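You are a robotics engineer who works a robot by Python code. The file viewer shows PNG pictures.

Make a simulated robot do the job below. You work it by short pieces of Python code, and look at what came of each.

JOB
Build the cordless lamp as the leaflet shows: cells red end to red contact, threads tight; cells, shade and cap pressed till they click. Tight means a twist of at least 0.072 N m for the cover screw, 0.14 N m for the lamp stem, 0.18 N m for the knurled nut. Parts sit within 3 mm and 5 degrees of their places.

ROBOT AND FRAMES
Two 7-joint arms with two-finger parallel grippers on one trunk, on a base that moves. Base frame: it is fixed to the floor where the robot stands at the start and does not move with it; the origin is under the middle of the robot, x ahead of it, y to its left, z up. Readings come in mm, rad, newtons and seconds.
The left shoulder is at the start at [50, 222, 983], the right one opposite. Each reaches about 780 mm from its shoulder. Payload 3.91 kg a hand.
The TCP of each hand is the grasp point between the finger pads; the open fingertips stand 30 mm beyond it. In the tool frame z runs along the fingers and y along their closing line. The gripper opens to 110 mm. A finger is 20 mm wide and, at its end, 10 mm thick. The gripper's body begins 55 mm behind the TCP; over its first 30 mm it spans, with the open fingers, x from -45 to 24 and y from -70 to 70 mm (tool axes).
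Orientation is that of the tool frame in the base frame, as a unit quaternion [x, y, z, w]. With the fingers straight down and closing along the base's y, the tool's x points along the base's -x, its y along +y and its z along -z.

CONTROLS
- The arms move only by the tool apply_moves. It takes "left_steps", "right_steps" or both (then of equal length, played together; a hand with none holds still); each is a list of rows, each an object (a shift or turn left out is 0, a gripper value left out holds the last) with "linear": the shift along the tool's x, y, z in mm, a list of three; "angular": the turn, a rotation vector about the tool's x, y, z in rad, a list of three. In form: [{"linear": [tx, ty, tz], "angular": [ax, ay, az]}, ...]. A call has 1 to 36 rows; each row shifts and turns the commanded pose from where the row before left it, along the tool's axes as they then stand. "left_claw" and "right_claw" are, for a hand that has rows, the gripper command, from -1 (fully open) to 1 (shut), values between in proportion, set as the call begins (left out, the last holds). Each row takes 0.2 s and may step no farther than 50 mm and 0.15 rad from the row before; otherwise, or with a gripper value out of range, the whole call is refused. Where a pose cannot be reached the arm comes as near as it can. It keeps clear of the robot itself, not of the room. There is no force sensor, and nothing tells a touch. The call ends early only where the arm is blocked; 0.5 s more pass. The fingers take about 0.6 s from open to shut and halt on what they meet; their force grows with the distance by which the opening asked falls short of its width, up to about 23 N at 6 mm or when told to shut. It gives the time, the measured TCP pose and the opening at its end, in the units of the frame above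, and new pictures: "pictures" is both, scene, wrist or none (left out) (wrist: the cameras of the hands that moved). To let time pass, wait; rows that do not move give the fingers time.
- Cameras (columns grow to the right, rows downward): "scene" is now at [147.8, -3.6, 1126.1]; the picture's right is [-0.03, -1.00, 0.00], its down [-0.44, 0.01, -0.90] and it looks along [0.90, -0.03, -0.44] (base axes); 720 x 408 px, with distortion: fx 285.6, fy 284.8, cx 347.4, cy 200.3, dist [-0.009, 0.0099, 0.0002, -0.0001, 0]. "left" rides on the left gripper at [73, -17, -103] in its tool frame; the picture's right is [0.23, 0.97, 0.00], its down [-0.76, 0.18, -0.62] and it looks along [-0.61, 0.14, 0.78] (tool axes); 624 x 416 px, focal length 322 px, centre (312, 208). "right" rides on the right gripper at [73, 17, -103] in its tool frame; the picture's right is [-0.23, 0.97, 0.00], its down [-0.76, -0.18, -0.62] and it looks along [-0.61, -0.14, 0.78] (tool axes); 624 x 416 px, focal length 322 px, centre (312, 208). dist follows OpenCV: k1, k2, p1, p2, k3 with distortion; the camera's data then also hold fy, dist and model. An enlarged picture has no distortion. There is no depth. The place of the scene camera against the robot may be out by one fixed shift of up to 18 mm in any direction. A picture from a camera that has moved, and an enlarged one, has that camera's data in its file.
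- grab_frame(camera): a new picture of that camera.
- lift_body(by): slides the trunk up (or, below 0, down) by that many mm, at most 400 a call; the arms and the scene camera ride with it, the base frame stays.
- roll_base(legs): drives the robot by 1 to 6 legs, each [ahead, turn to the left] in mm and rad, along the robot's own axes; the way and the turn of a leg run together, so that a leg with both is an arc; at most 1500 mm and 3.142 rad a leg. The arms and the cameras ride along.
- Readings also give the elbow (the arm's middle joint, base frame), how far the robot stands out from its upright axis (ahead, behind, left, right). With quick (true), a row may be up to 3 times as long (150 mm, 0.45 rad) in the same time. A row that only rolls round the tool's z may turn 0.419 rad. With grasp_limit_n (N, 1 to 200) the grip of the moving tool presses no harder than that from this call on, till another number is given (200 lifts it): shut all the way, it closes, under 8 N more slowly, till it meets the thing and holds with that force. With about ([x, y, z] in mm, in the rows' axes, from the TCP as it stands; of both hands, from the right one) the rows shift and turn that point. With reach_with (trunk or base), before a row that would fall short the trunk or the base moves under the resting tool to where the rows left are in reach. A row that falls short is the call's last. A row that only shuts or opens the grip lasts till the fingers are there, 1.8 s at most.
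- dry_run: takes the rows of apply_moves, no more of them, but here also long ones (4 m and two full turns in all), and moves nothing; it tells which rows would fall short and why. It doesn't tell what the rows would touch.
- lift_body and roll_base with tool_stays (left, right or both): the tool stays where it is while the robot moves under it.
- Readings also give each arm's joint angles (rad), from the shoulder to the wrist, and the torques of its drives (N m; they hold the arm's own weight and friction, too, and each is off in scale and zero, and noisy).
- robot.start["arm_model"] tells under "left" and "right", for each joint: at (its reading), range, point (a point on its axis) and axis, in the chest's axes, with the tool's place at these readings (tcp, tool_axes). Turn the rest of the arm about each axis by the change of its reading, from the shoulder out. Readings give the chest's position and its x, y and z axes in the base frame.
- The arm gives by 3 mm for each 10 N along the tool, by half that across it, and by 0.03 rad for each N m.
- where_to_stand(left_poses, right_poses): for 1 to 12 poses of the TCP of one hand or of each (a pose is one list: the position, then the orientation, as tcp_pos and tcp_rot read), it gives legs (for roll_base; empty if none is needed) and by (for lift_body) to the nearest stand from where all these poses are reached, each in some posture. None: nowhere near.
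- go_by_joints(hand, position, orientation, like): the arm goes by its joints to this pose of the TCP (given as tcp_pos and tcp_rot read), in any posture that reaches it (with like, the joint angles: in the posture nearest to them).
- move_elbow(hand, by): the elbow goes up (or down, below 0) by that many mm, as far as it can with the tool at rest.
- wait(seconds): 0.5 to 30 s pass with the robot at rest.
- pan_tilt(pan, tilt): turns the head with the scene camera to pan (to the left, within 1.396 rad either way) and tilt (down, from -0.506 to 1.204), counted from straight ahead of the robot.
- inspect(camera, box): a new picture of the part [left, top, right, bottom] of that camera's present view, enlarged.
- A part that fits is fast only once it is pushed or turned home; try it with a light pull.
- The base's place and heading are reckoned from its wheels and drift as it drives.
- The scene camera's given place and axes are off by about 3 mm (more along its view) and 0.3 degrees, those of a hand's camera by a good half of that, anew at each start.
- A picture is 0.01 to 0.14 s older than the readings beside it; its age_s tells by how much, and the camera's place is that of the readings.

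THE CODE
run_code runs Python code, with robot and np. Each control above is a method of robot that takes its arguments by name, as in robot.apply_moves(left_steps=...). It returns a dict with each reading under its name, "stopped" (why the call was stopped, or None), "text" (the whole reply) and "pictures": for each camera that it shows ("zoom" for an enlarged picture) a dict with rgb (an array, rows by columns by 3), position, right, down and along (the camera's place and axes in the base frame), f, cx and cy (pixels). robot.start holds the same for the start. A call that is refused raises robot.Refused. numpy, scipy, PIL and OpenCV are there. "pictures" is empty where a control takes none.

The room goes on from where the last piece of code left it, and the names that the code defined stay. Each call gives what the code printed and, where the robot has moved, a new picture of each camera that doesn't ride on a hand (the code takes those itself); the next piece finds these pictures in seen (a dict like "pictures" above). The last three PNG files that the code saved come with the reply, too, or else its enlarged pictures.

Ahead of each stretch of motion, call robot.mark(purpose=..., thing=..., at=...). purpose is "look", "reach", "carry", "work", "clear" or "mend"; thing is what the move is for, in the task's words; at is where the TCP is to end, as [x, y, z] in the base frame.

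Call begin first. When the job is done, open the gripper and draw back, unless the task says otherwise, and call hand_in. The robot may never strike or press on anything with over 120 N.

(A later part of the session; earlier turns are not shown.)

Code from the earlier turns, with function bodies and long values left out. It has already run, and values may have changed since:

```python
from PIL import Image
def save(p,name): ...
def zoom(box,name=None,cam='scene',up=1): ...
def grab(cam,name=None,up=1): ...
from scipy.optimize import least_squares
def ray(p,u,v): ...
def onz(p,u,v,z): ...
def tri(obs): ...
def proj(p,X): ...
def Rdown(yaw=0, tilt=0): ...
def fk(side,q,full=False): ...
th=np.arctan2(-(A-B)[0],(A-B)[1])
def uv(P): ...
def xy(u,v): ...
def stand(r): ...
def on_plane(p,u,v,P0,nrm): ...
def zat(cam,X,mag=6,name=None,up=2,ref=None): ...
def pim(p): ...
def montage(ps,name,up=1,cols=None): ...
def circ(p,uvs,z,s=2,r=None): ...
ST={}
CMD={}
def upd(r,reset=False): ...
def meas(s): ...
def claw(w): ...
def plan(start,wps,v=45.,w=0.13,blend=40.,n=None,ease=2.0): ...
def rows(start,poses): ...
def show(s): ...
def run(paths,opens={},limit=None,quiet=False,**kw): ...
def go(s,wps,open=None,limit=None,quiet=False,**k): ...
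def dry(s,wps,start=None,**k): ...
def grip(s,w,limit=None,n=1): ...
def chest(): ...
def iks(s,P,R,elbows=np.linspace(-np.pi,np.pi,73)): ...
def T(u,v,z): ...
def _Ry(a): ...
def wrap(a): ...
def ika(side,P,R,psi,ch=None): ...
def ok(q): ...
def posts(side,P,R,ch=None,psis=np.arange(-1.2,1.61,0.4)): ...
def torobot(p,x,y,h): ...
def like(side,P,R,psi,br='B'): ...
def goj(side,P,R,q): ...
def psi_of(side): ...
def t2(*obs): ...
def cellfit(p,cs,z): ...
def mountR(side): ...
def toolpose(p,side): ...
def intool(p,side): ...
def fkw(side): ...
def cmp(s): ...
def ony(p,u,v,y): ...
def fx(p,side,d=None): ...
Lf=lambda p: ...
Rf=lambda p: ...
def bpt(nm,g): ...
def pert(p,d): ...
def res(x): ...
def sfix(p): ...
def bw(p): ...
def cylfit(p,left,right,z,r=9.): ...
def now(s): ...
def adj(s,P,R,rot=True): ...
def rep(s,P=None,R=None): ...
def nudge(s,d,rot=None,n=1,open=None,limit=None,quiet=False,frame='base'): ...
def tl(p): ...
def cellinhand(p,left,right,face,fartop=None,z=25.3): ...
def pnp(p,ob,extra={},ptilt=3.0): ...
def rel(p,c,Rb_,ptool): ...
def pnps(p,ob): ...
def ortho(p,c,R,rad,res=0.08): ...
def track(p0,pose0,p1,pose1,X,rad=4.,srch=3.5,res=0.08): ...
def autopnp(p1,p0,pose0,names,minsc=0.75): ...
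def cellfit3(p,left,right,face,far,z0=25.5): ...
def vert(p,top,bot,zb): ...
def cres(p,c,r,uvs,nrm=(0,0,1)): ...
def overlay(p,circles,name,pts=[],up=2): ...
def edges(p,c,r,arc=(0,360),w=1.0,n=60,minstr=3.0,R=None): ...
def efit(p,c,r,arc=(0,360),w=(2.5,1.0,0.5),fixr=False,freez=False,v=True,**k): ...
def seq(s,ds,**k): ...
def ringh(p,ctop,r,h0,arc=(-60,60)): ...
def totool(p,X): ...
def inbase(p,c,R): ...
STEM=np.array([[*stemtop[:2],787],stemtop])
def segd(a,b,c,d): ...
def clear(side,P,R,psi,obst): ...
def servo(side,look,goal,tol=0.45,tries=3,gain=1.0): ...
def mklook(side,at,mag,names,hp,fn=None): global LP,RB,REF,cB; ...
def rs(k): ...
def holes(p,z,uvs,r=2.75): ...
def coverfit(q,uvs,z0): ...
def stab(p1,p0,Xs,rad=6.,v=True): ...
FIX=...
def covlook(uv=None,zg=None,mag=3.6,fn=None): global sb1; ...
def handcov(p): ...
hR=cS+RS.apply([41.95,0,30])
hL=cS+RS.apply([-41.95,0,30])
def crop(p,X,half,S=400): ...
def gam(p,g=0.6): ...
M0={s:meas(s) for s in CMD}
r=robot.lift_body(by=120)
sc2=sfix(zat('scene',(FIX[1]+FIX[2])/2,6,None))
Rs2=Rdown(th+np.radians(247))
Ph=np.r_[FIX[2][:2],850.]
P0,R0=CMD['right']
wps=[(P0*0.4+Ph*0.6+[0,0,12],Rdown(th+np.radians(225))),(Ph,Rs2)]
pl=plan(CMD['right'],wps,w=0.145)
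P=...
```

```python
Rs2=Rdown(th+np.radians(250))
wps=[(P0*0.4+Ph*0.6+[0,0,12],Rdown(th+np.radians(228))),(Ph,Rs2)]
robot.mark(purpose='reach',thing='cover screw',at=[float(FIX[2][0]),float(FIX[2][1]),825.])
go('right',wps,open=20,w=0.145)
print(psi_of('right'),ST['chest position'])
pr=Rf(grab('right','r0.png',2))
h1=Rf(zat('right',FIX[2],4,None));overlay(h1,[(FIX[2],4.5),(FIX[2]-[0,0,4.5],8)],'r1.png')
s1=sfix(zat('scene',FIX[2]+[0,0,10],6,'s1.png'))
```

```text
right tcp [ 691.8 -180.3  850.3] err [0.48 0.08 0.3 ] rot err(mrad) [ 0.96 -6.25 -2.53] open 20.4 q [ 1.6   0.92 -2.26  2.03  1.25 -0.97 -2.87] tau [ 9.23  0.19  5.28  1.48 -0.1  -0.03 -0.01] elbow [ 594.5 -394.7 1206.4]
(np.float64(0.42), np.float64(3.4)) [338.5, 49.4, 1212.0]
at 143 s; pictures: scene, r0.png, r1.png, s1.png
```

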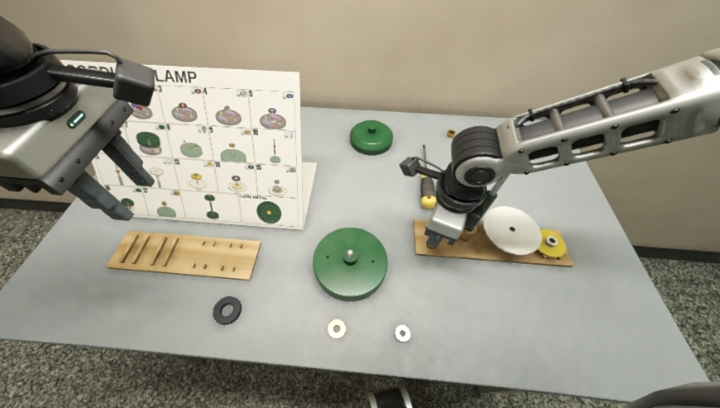

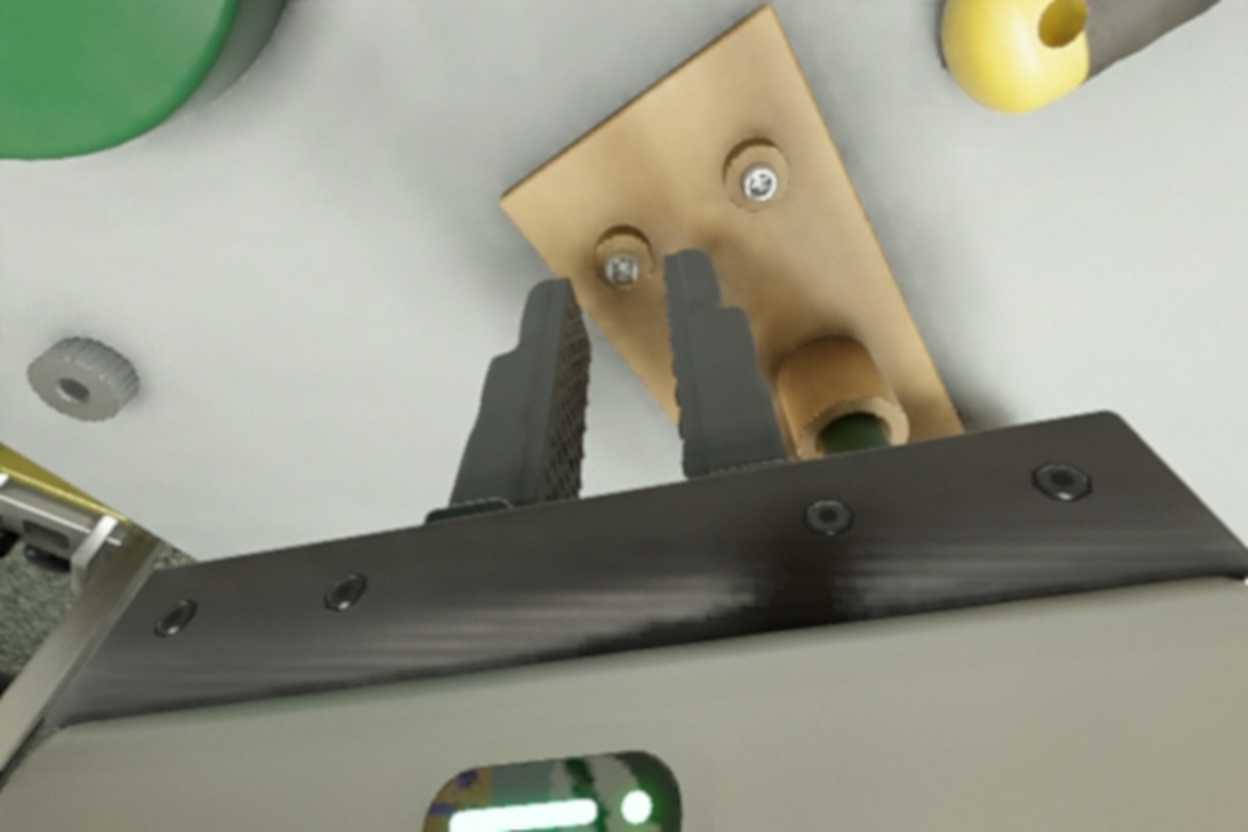

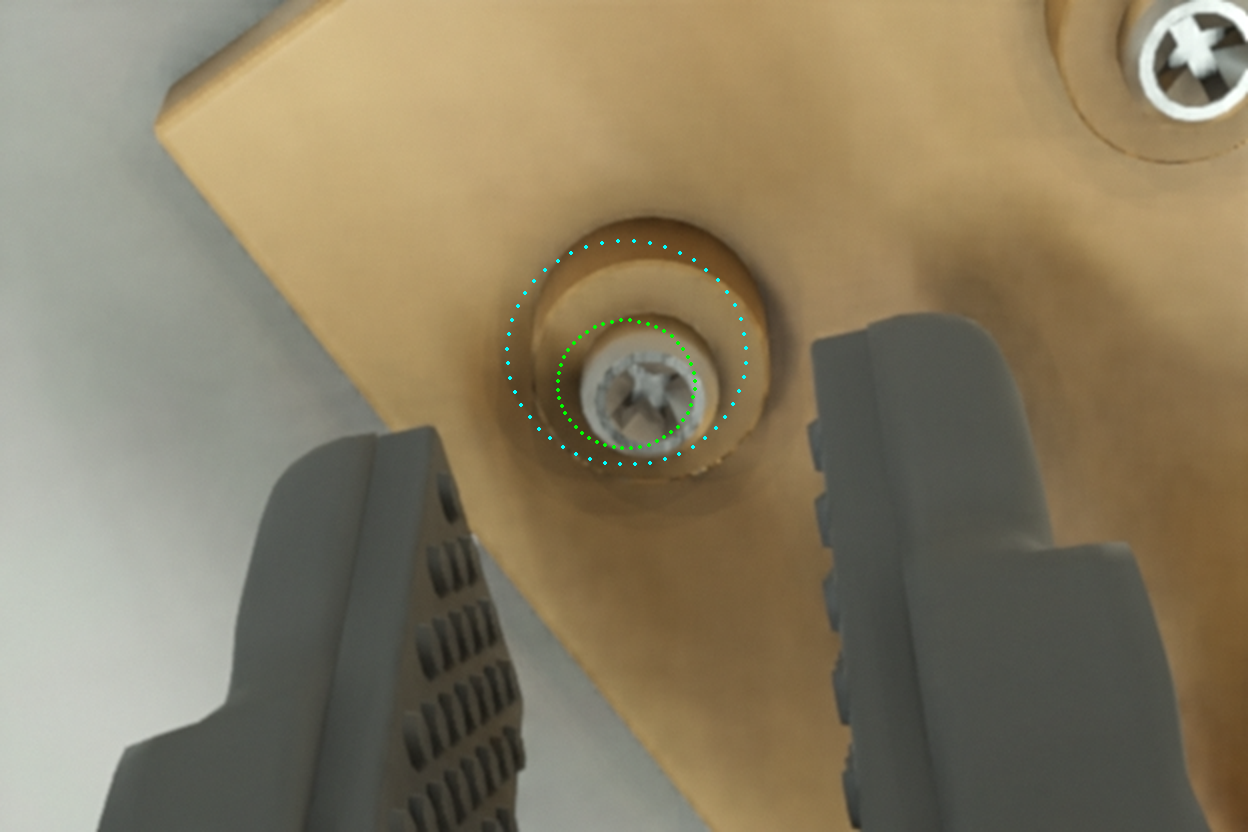

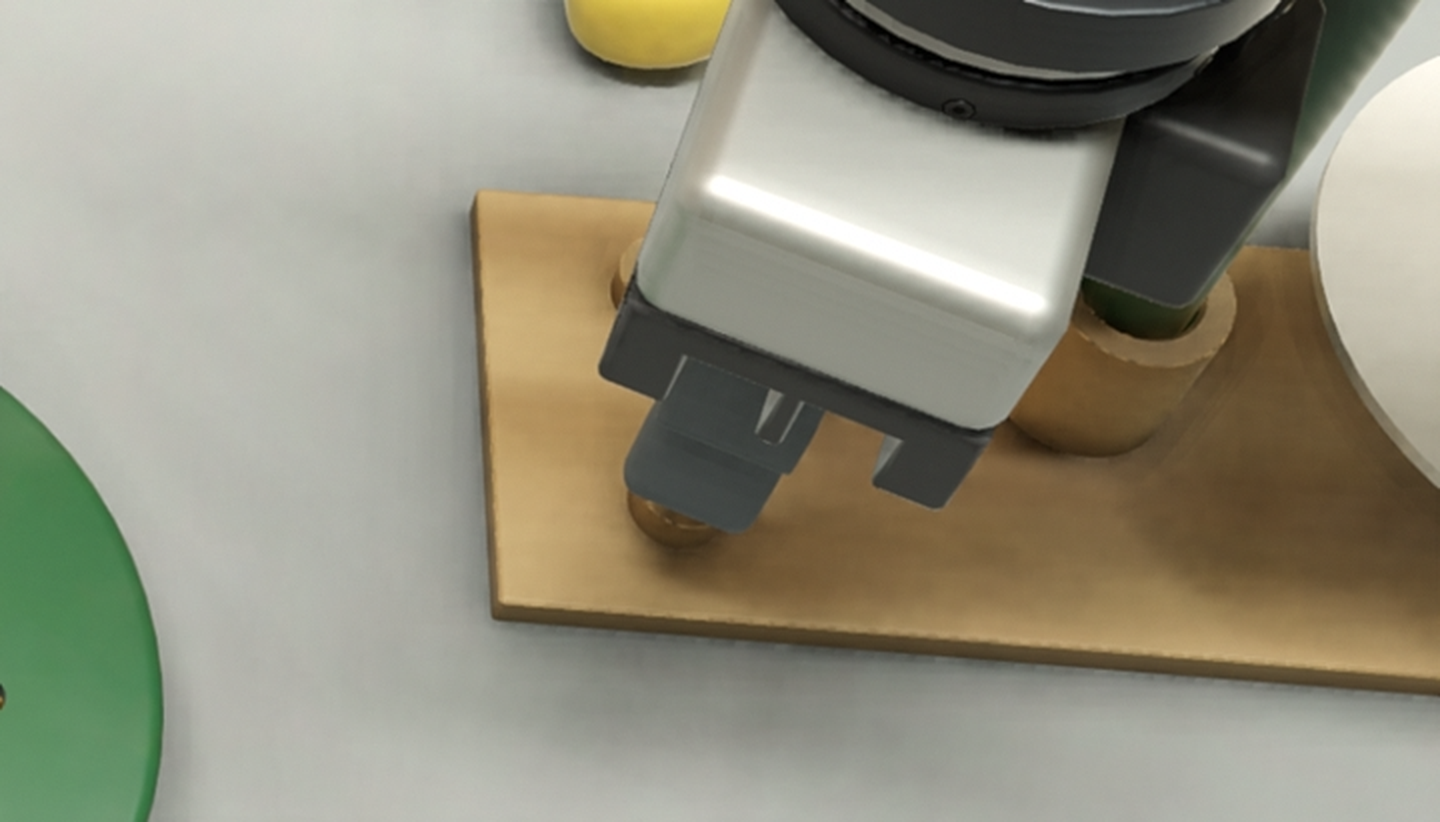

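```python
h2=Rf(zat('right',(FIX[1]+FIX[2])/2,3.2,None))
q=tl(h1)
for X in ([10,10.2,30],[10,-10.2,30],[-10,-10.2,30],[10,10.5,30],[10,-10.5,30]): print(X,proj(q,X)*2)
q2=tl(h2)
z0=55.5
c2=onz(q,650/2,370/2,z0);a2=efit(q2,c2,8,arc=(-80,80),w=(0.8,0.4),fixr=False)
a2=efit(q2,c2,8,arc=(0,360),w=(0.8,0.4))
c1=c2+totool(h2,FIX[1])-totool(h2,FIX[2]);c1[2]=z0
a1=efit(q2,c1,8,arc=(0,360),w=(1.2,0.8,0.4))
print('spacing',np.linalg.norm(a1[0]-a2[0]))
overlay(q2,[a1,a2],'r1.png',pts=[[10,10.2,30],[10,-10.2,30],[-10,-10.2,30],[0,0,30]])
```

```text
[10, 10.2, 30] [793.55 339.  ]
[10, -10.2, 30] [445.29 414.84]
[-10, -10.2, 30] [534.38 702.59]
[10, 10.5, 30] [798.77 337.86]
[10, -10.5, 30] [440.27 415.94]
efit [-2.06 -0.96 55.5 ] r 8.176 n 26 inl 24 med 0.29
efit [-1.94 -0.96 55.5 ] r 8.081 n 60 inl 41 med 0.5
efit [12.31 36.77 55.5 ] r 8.087 n 59 inl 45 med 0.48
spacing 40.330392620398605
at 143 s; pictures: r1.png
```

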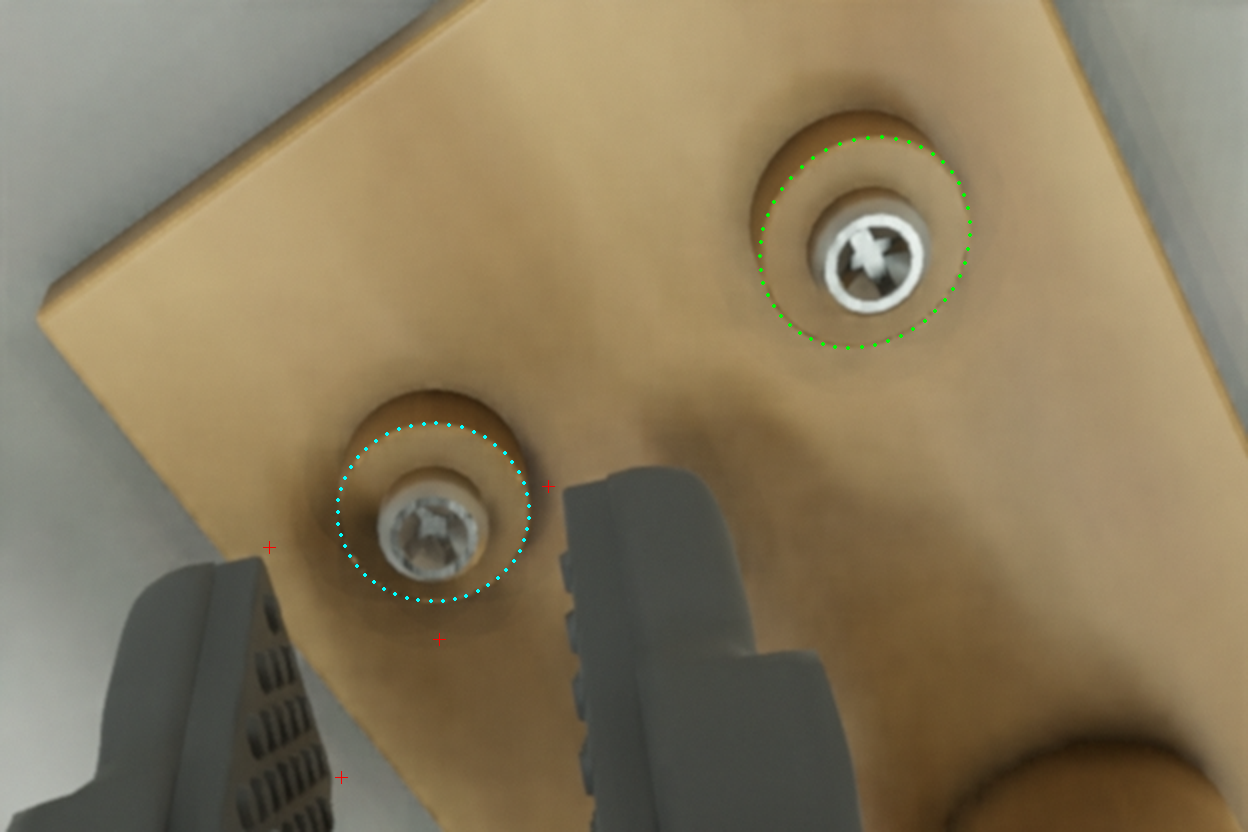

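```python
nudge('right',[-1.3,-0.8,22.8],n=4,frame='tool')
def holder(c0,fn=None,mag=5):
    h=Rf(zat('right',CMD['right'][0]+CMD['right'][1].apply(c0),mag,None));q=tl(h)
    a=efit(q,c0,8,arc=[(-50,50),(140,220)],w=(1.2,0.6,0.4))
    k=8/a[1];c=q['position']+(a[0]-q['position'])*k
    print('holder top by scale',c)
    if fn: overlay(q,[a],fn,pts=[[10,10.2,30],[10,-10.2,30],[-10,-10.2,30]])
    return q,c
q,c=holder(np.array([0,0,31.3]),'r1.png')
s1=sfix(zat('scene',FIX[2]+[0,0,10],6,'s1.png'))
print(psi_of('right'))
```

```text
right tcp [ 690.6 -180.   826.8] err [ 0.69  0.97 -0.4 ] rot err(mrad) [ 2.74 -5.34 -4.31] open 20.4 q [ 1.54  0.89 -2.27  1.98  1.21 -0.93 -2.85] tau [ 9.29  0.56  5.49  1.6  -0.14  0.1  -0.07] elbow [ 598.4 -390.1 1197.4]
efit [ 0.32 -0.15 31.3 ] r 7.925 n 27 inl 23 med 0.44
holder top by scale [-0.36 -0.31 32.61]
(np.float64(0.46), np.float64(2.9))
at 144 s; pictures: scene, r1.png, s1.png
```

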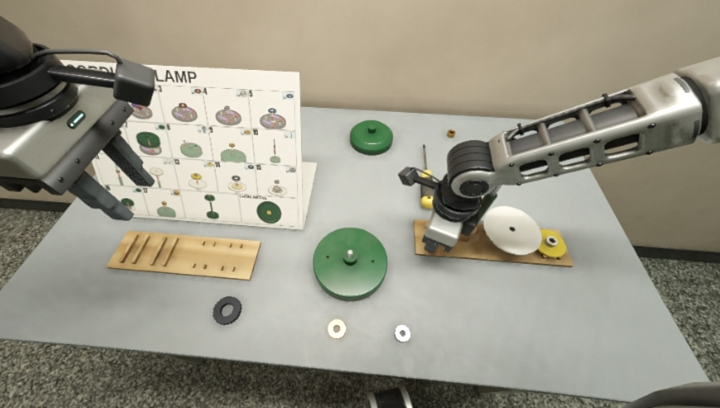

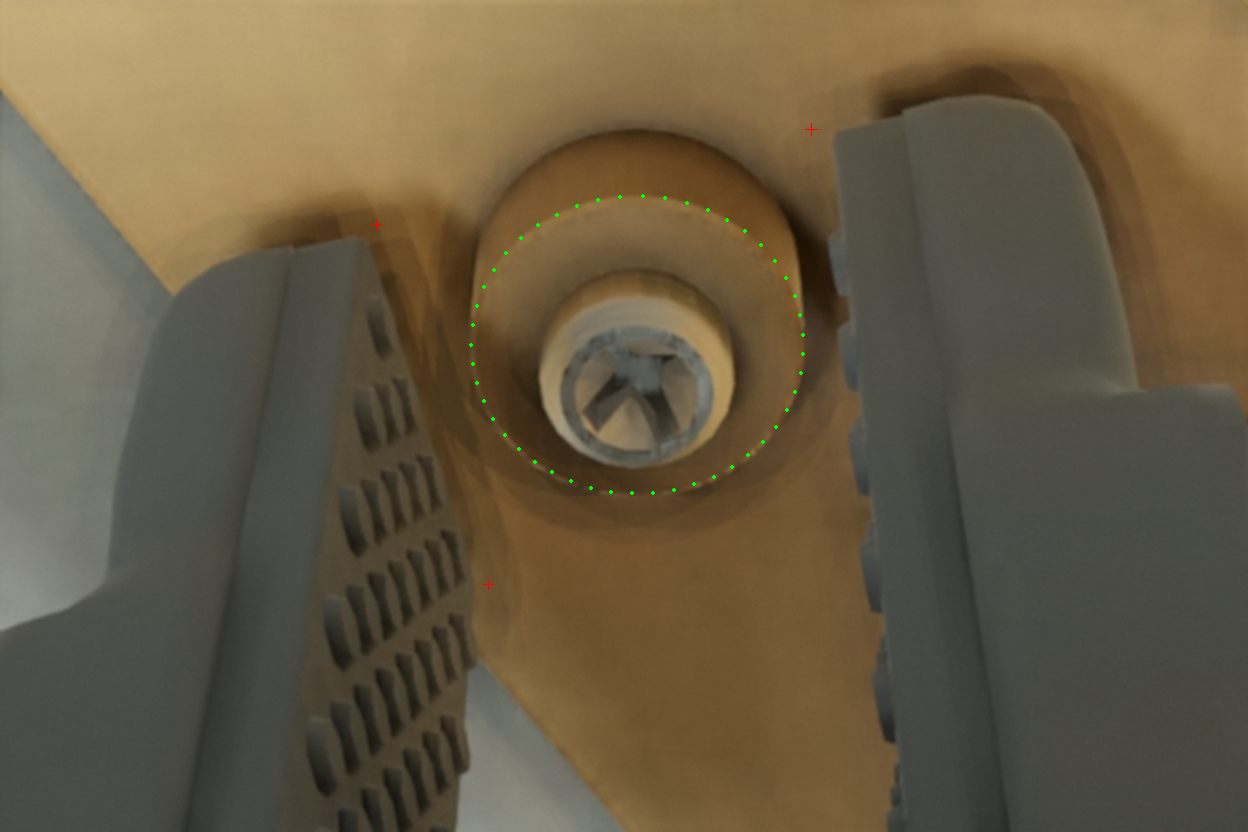

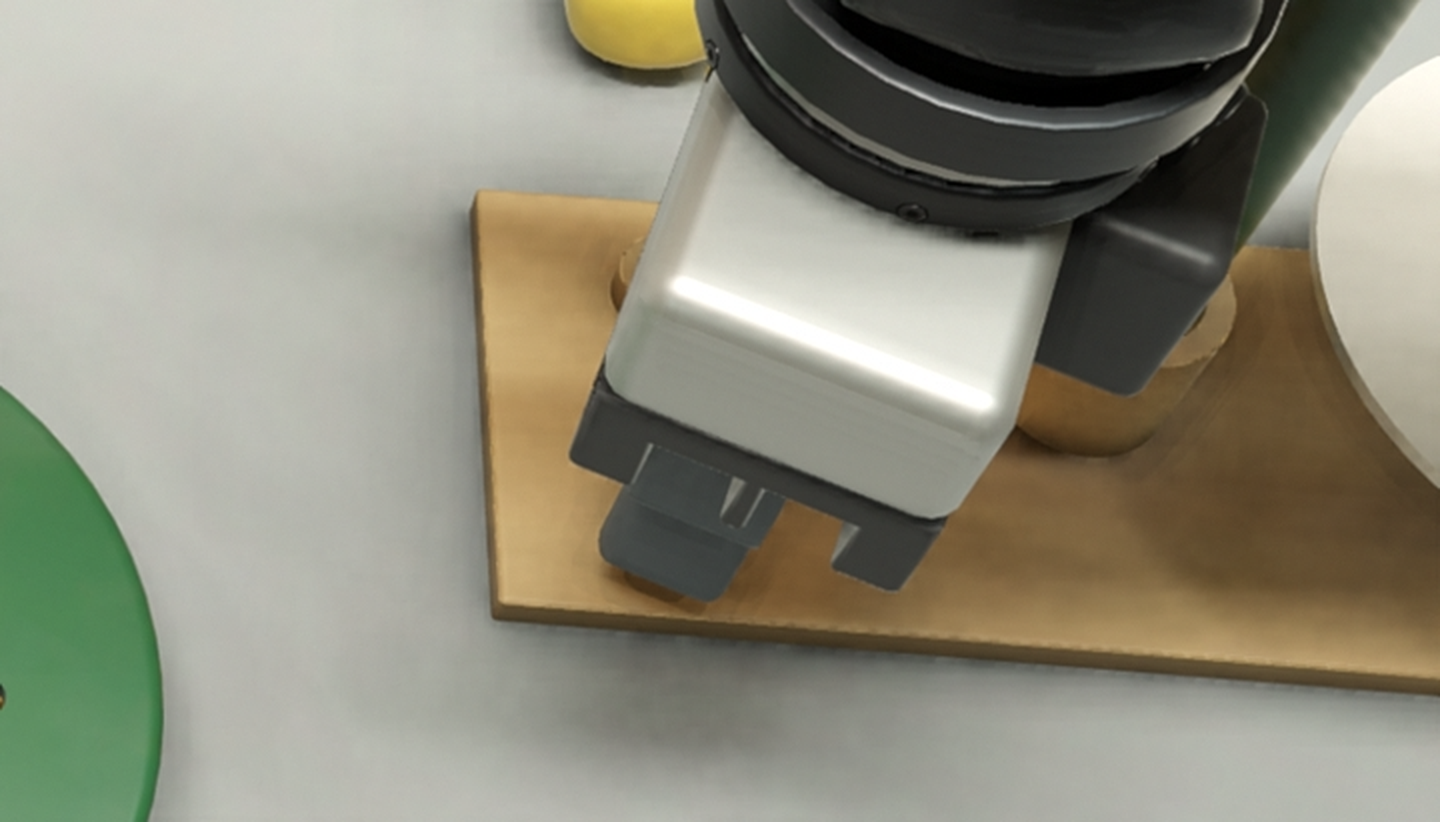

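```python
def two(c2,c1,fn=None):
    out=[]
    for c in (c2,c1):
        h=Rf(zat('right',CMD['right'][0]+CMD['right'][1].apply(c),5,None));q=tl(h)
        out.append(efit(q,c,8,w=(1.2,0.6,0.35)))
    sp=np.linalg.norm(out[0][0]-out[1][0]);k=40/sp
    print('spacing',sp,'r',out[0][1]*k,out[1][1]*k,'holder',q['position']+(out[0][0]-q['position'])*k)
    return q,out
q1,out=two(np.array([0.3,-0.15,31.3]),np.array([14.4,37.2,31.3]))
overlay(q1,out,'r1.png')
h=Rf(zat('right',CMD['right'][0]+CMD['right'][1].apply([0,0,30]),6,None));q=tl(h)
a=efit(q,[0.3,-0.15,31.3],8,w=(0.6,0.3))
b=efit(q,[0.3,-0.15,31.3],4.5,arc=(-80,80),w=(0.6,0.3))
def hz(q,c,r,arc,w=(0.8,0.4)):
    z=c[2]
    for ww in w:
        E=edges(q,[c[0],c[1],z],r,arc,ww);f=least_squares(lambda x:cres(q,[c[0],c[1],x[0]],r,E),[z],loss='cauchy');z=f.x[0]
    return z
print('shoulder z',hz(q,np.r_[b[0][:2],28.7],4.5,(-40,40)),'top',efit(q,np.r_[b[0][:2],26.8],3.5,w=(0.5,0.3)), 'holder foot',hz(q,np.r_[a[0][:2],39],8,(-40,40)))
overlay(q,[a,b],'r2.png')
```

```text
efit [ 0.32 -0.13 31.3 ] r 7.932 n 55 inl 36 med 0.8
efit [14.66 37.12 31.3 ] r 7.891 n 59 inl 36 med 0.82
spacing 39.909012415989025 r 7.9497568269944745 7.9088526420102285 holder [ 0.16 -0.17 31.61]
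efit [ 0.25 -0.2  31.3 ] r 7.999 n 54 inl 38 med 0.51
efit [ 0.7   0.01 31.3 ] r 3.888 n 23 inl 12 med 1.36
efit [ 0.37 -0.16 26.8 ] r 3.58 n 49 inl 45 med 0.43
shoulder z 27.35948290981082 top (array([ 0.37, -0.16, 26.8 ]), np.float64(3.580339356806137)) holder foot 38.57636338850627
at 144 s; pictures: r1.png, r2.png
```

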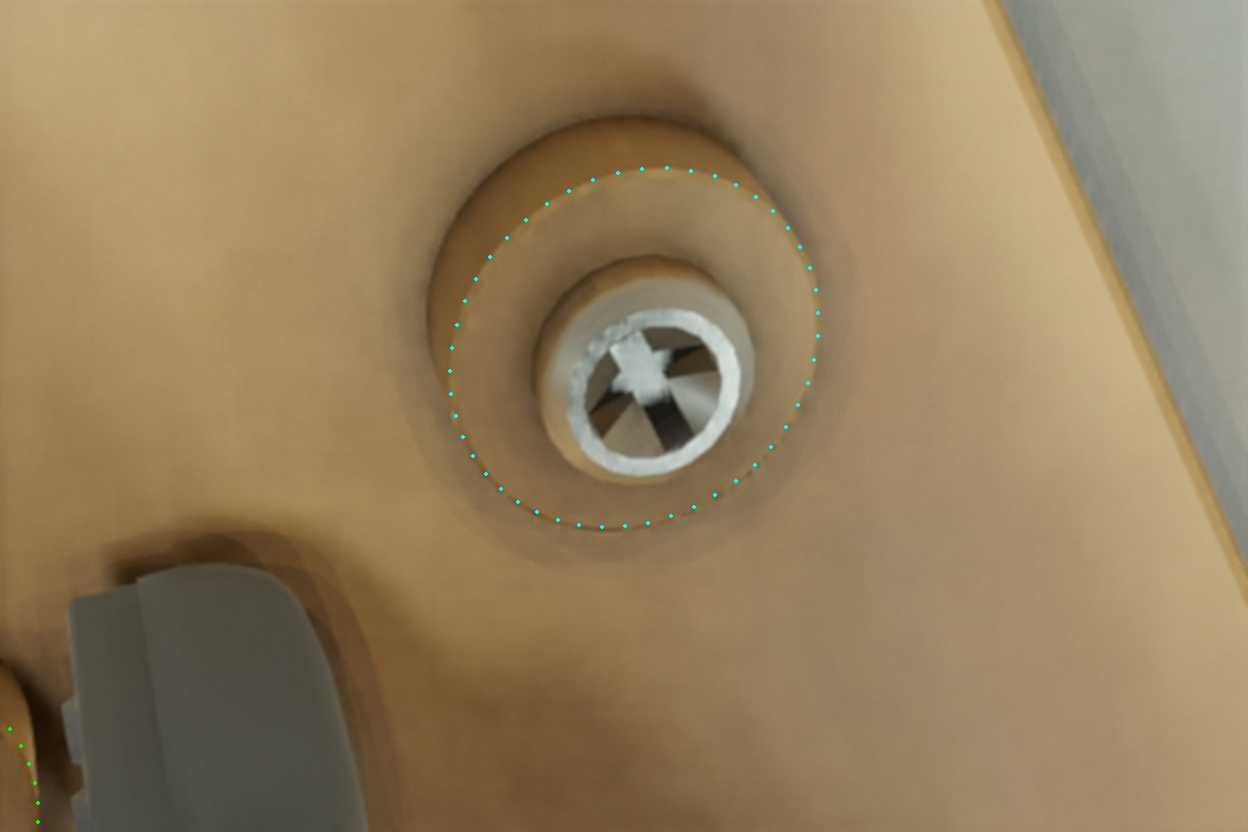

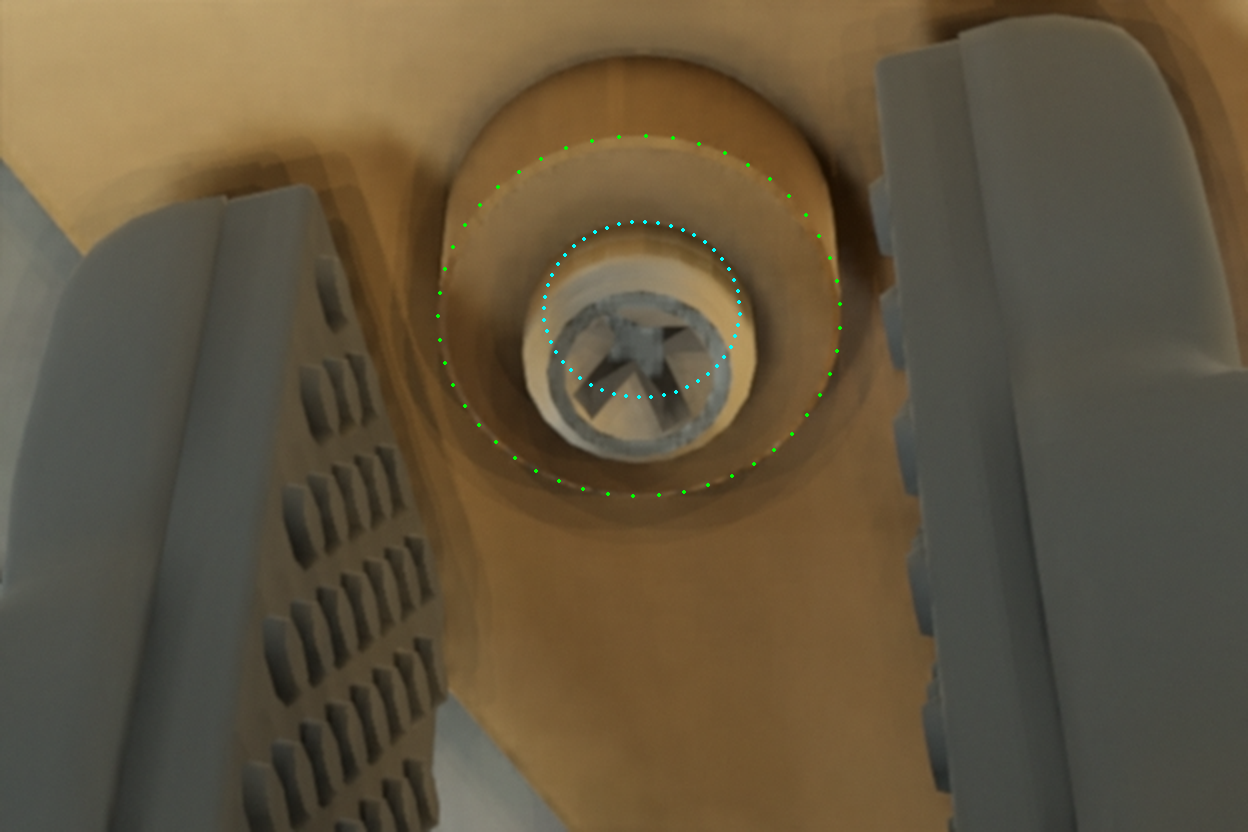

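```python
grip('right',0,limit=25)
h=Rf(zat('right',CMD['right'][0]+CMD['right'][1].apply([0,0,30]),6,'r1.png'))
```

```text
right tcp [ 689.9 -181.7  827.2] err [-0.01 -0.73  0.  ] rot err(mrad) [ 0.96 -6.25  6.41] open 7.7 q [ 1.54  0.89 -2.27  1.98  1.21 -0.93 -2.86] tau [ 9.66  1.37  5.12  1.12 -0.01 -0.05 -0.1 ] elbow [ 597.2 -389.  1194.4]
at 145 s; pictures: scene, r1.png
```

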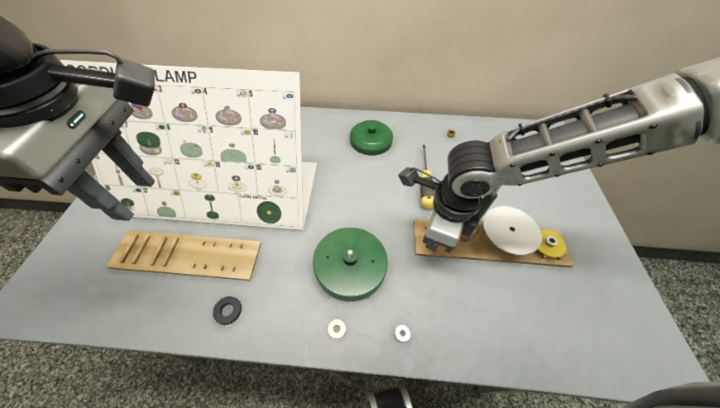

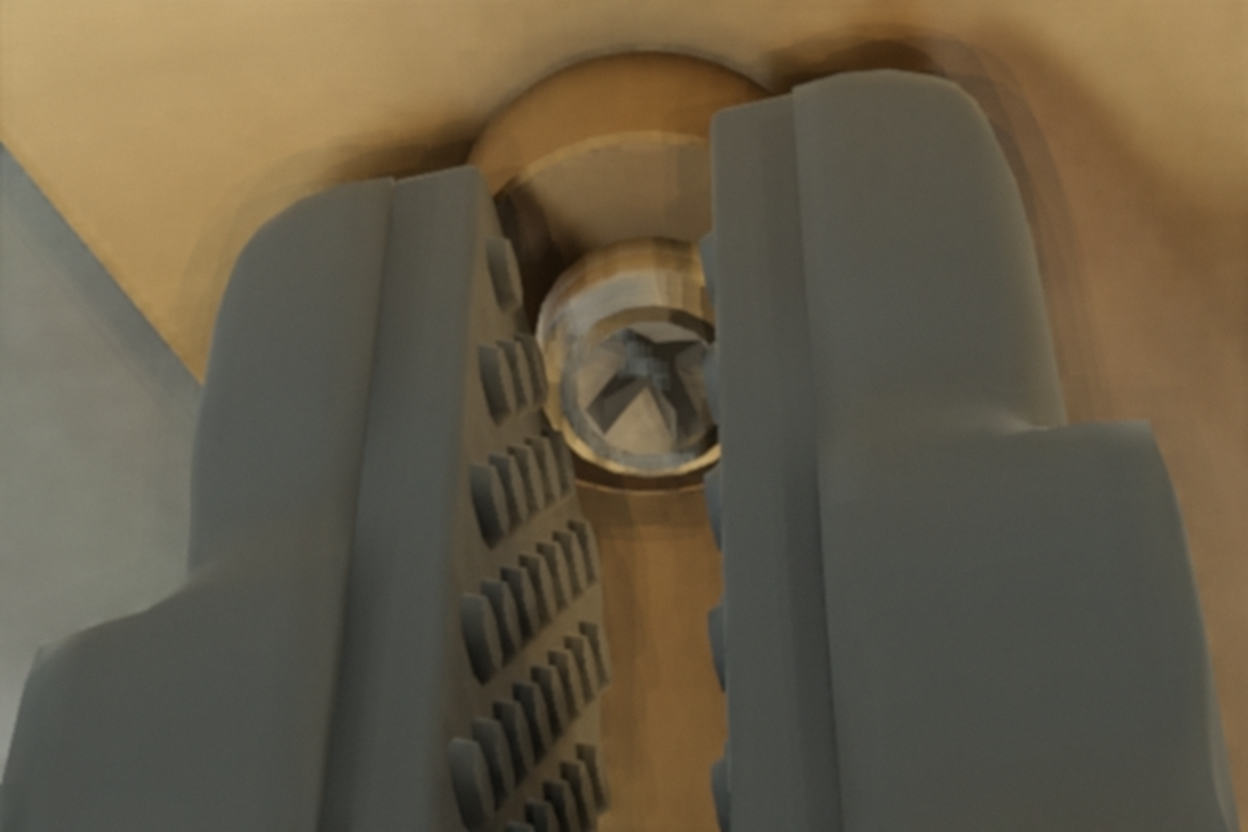

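```python
Pg,Rg=CMD['right']
Ph=np.r_[hR[:2]+[0.3,0.8],860.]
for yd in (250,260,270,280): print(yd,like('right',Ph,Rdown(th+np.radians(yd)),0.45))
Rh=Rdown(th+np.radians(268))
robot.mark(purpose='carry',thing='cover screw',at=[float(hR[0]),float(hR[1]),845.])
pl=[(Pg+[0,0,d],Rg) for d in (2,6,12)]
pl+=plan(pl[-1],[(Pg+[0,8,40],Rg),(Ph+[0,-12,8],Rh),(Ph,Rh)],v=25,blend=18,ease=1.5)
run({'right':pl})
h=Rf(zat('right',CMD['right'][0]+CMD['right'][1].apply([0,0,40]),4.5,'r1.png'))
s1=sfix(zat('scene',hR+[0,0,10],6,'s1.png'))
```

```text
250 [ 1.64  0.48 -2.26  2.04  1.3  -0.96 -2.45]
260 [ 1.64  0.48 -2.26  2.04  1.3  -0.96 -2.62]
270 [ 1.64  0.48 -2.26  2.04  1.3  -0.96 -2.8 ]
280 [ 1.64  0.48 -2.26  2.04  1.3  -0.96 -2.97]
right tcp [671.  -56.2 860.4] err [ 1.48 -0.81  0.4 ] rot err(mrad) [ 2.8  -0.43  3.34] open 7.7 q [ 1.56  0.54 -2.15  2.04  1.26 -1.05 -2.8 ] tau [10.35  0.94  5.64  1.59 -0.1   0.16 -0.08] elbow [ 660.2 -305.6 1196.8]
at 147 s; pictures: scene, r1.png, s1.png
```

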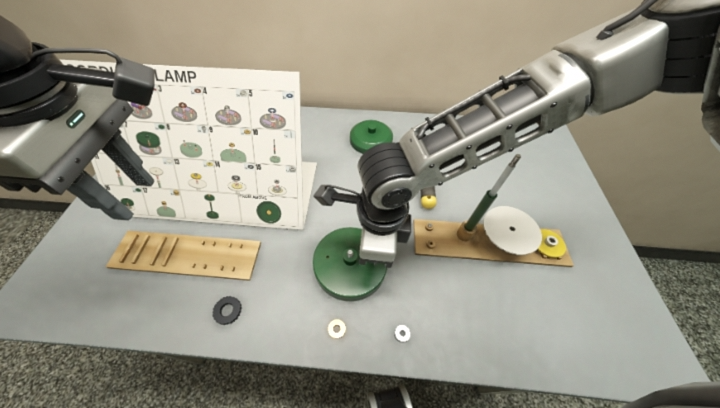

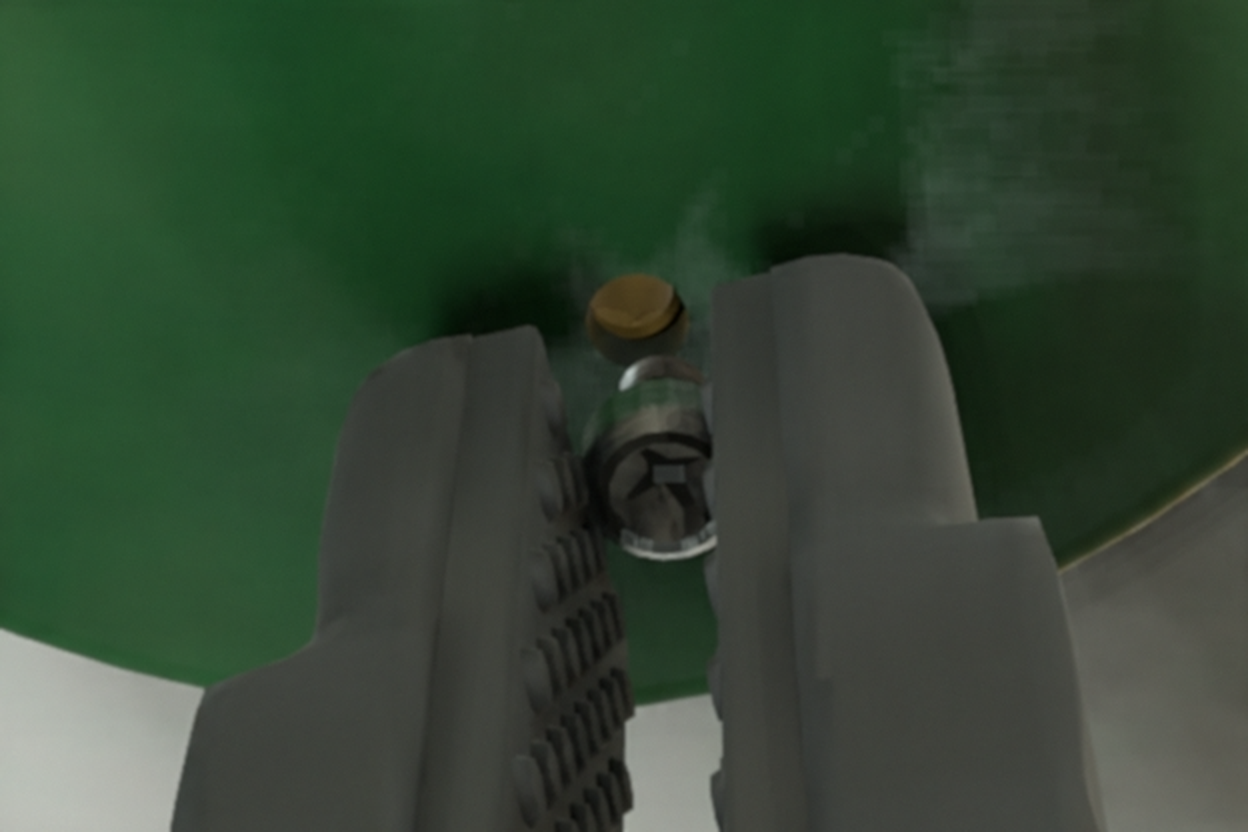

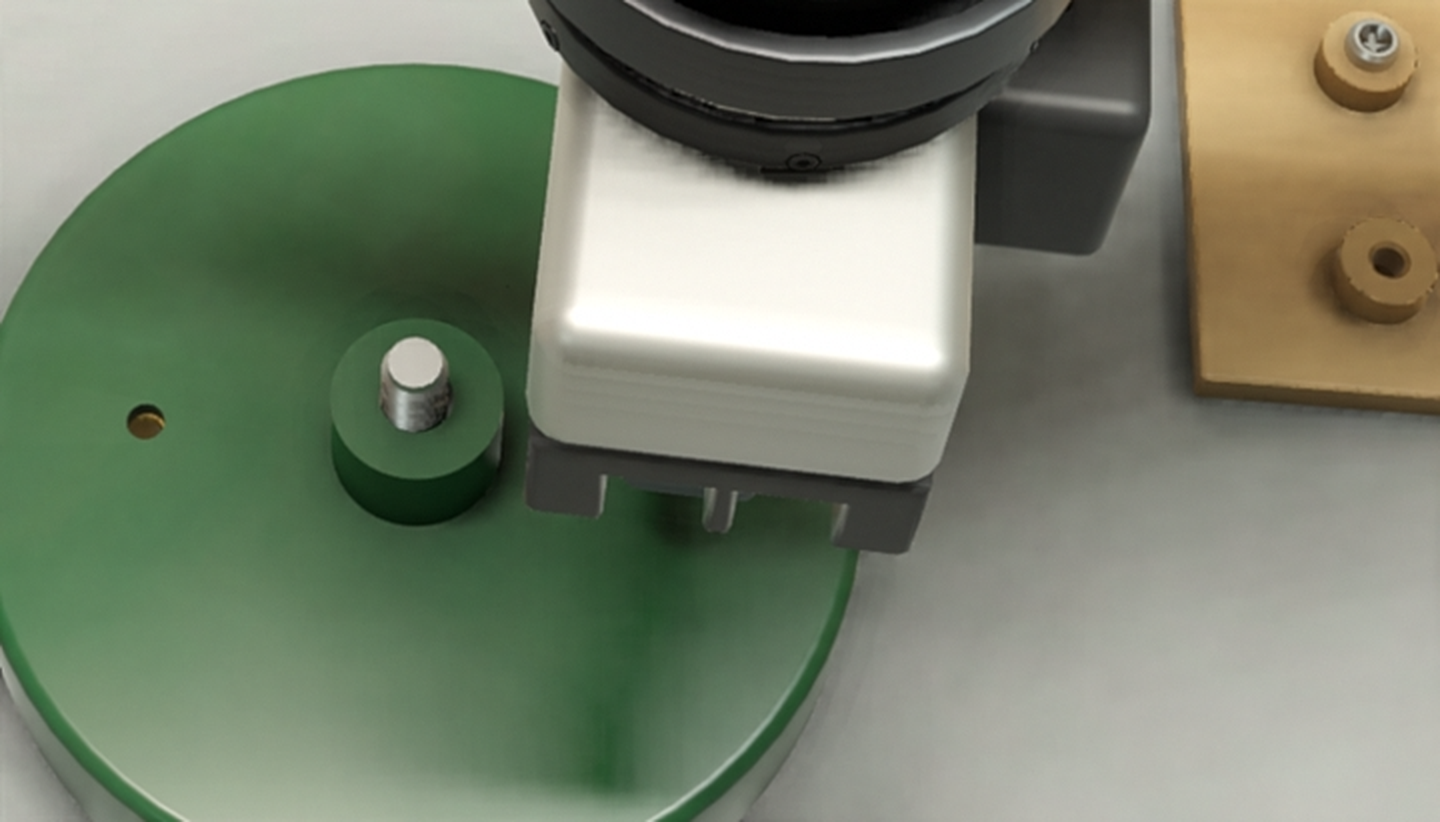

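```python
pw=Rf(grab('right','r0.png',2))
h=Rf(zat('right',CMD['right'][0]+CMD['right'][1].apply([0,0,39]),6,None));q=tl(h)
Image.fromarray((255*(np.asarray(pim(q).resize((1248,832),Image.LANCZOS))/255.)**0.6).astype(np.uint8)).save('r1.png')
print(totool(h,hR),totool(h,hL))
H=efit(q,onz(q,*proj(q,totool(h,hR)),50.),3.0,w=(2,1,0.4))
top=efit(q,[-0.4,0.2,26.8],3.58,w=(0.7,0.3))
overlay(q,[H,top,(top[0]+[0,0,4.3],4.5),(top[0]+[0,0,12.3],2.0)],'r2.png')
```

```text
[ 0.33 -1.85 50.23] [84.2 -4.2 50.5]
efit [ 0.26 -1.71 50.  ] r 2.081 n 57 inl 21 med 2.29
efit [-0.14  0.23 26.8 ] r 3.403 n 40 inl 21 med 1.42
at 147 s; pictures: r0.png, r1.png, r2.png
```

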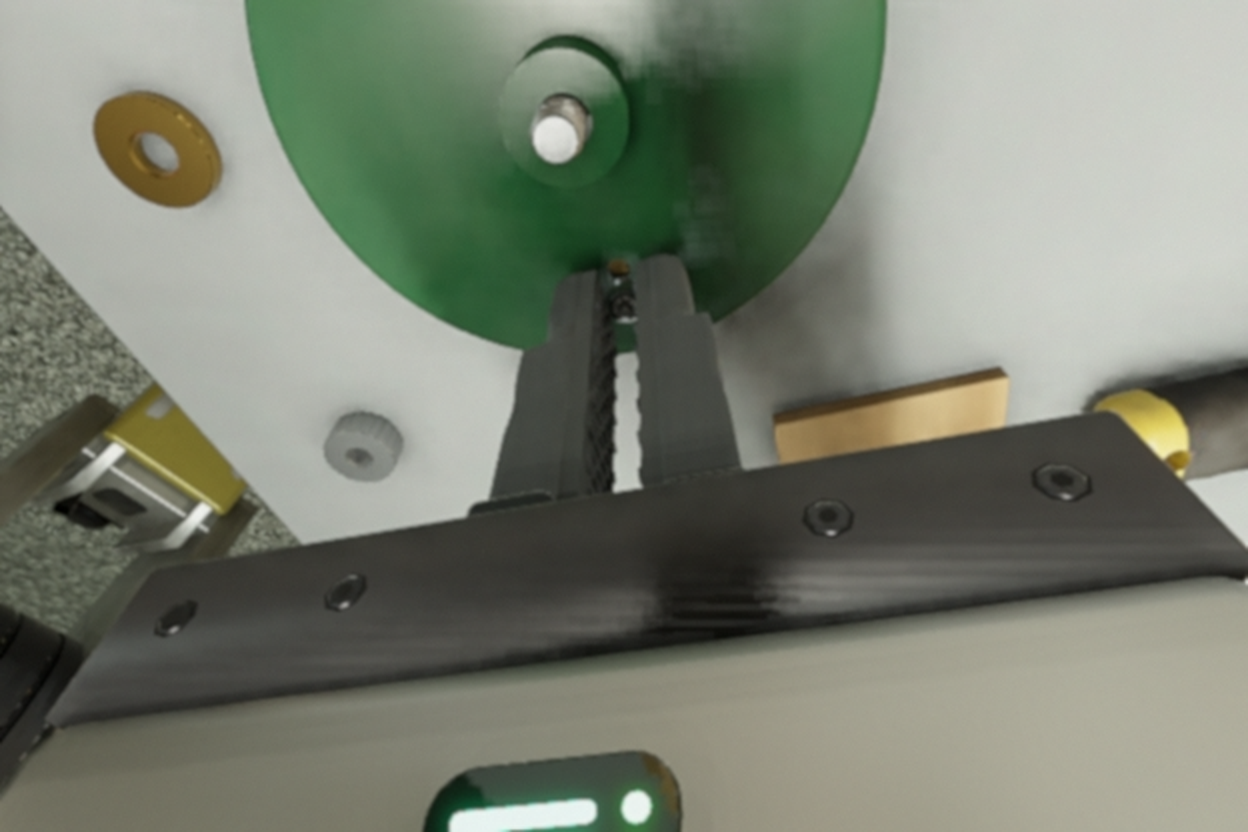

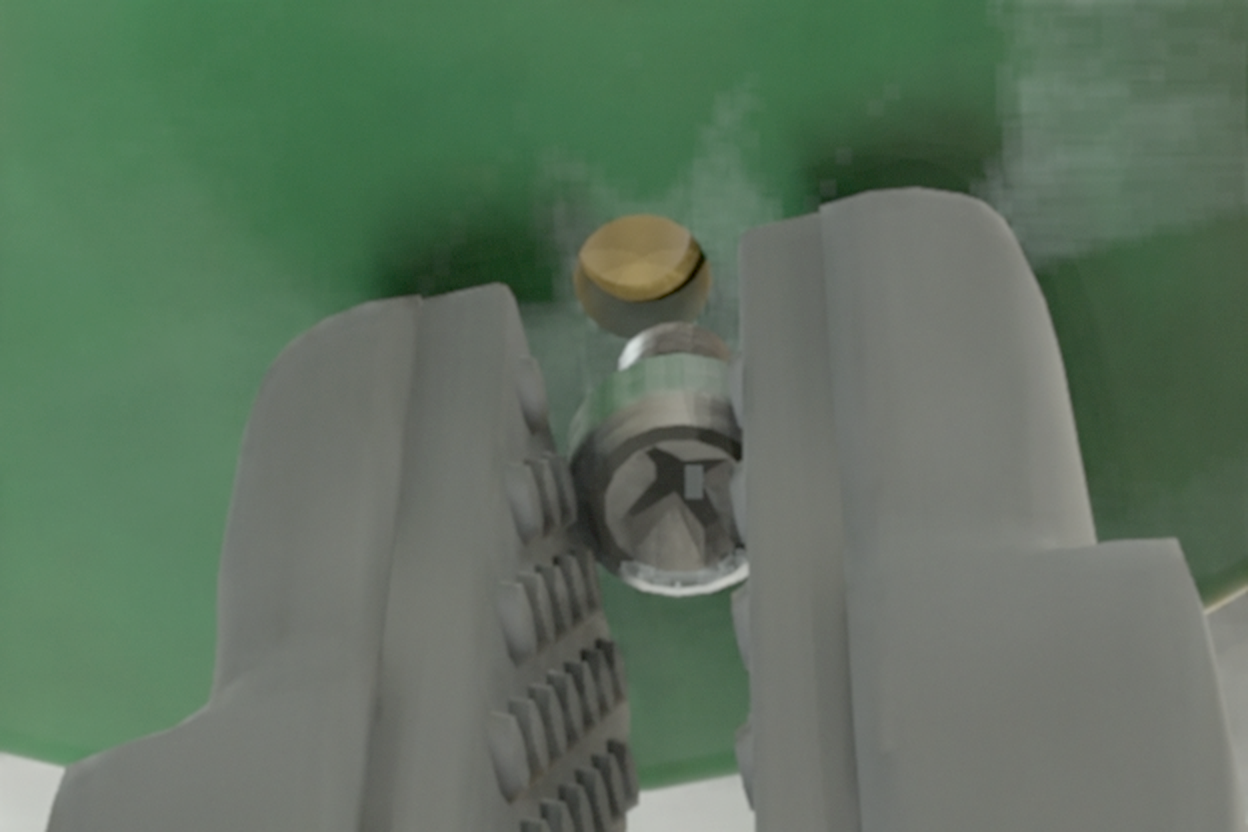

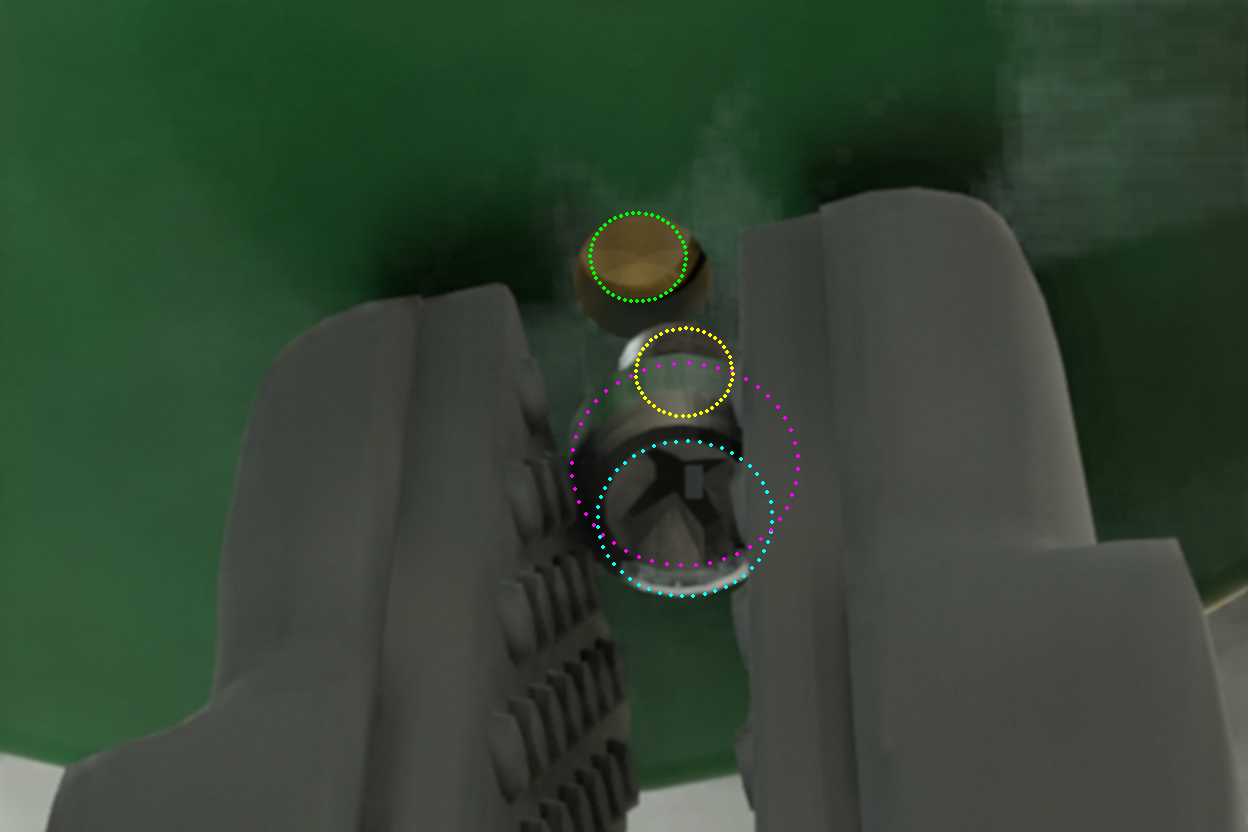

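```python
qw=tl(pw)
hs=tl(Rf(zoom([555/2-52,125/2-35,555/2+52,125/2+35],None,'right')))
for z in (49,50,51,52):
    Hc=onz(q,643/2,277/2,z)
    st=efit(hs,onz(qw,555/2,138/2,z-30.8),4.3,w=(1,0.5),v=False)
    bo=efit(hs,np.r_[st[0][:2],z-18],13,w=(1,0.5),v=False)
    rim=efit(qw,np.r_[st[0][:2],z+2],69,arc=(90,270),w=(3,1.5),v=False,n=150)
    print(z,Hc,'stud',st[0],round(st[1],2),'d',np.linalg.norm((st[0]-Hc)[:2]).round(2),'boss',bo[0],round(bo[1],2),np.linalg.norm((bo[0]-Hc)[:2]).round(2),'rim',rim[0],round(rim[1],2))
print(onz(q,682/2,510/2,26.8),onz(q,682/2,510/2,26.3))
overlay(hs,[st,bo],'r1.png')
```

```text
49 [-0.22 -1.57 49.  ] stud [41.87 -3.38 18.2 ] 3.96 d 42.13 boss [41.58 -2.88 31.  ] 12.93 41.82 rim [41.44 -2.97 51.  ] 68.67
50 [-0.69 -1.69 50.  ] stud [41.63 -3.54 19.2 ] 3.99 d 42.36 boss [41.36 -3.02 32.  ] 13.02 42.07 rim [41.24 -3.1  52.  ] 69.11
51 [-1.16 -1.81 51.  ] stud [41.38 -3.7  20.2 ] 4.03 d 42.58 boss [41.13 -3.16 33.  ] 13.11 42.31 rim [41.04 -3.23 53.  ] 69.55
52 [-1.63 -1.92 52.  ] stud [41.14 -3.86 21.2 ] 4.06 d 42.81 boss [40.91 -3.3  34.  ] 13.21 42.56 rim [40.85 -3.35 54.  ] 69.99
[ 0.3   0.24 26.8 ] [ 0.57  0.3  26.3 ]
at 147 s; pictures: r1.png
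```

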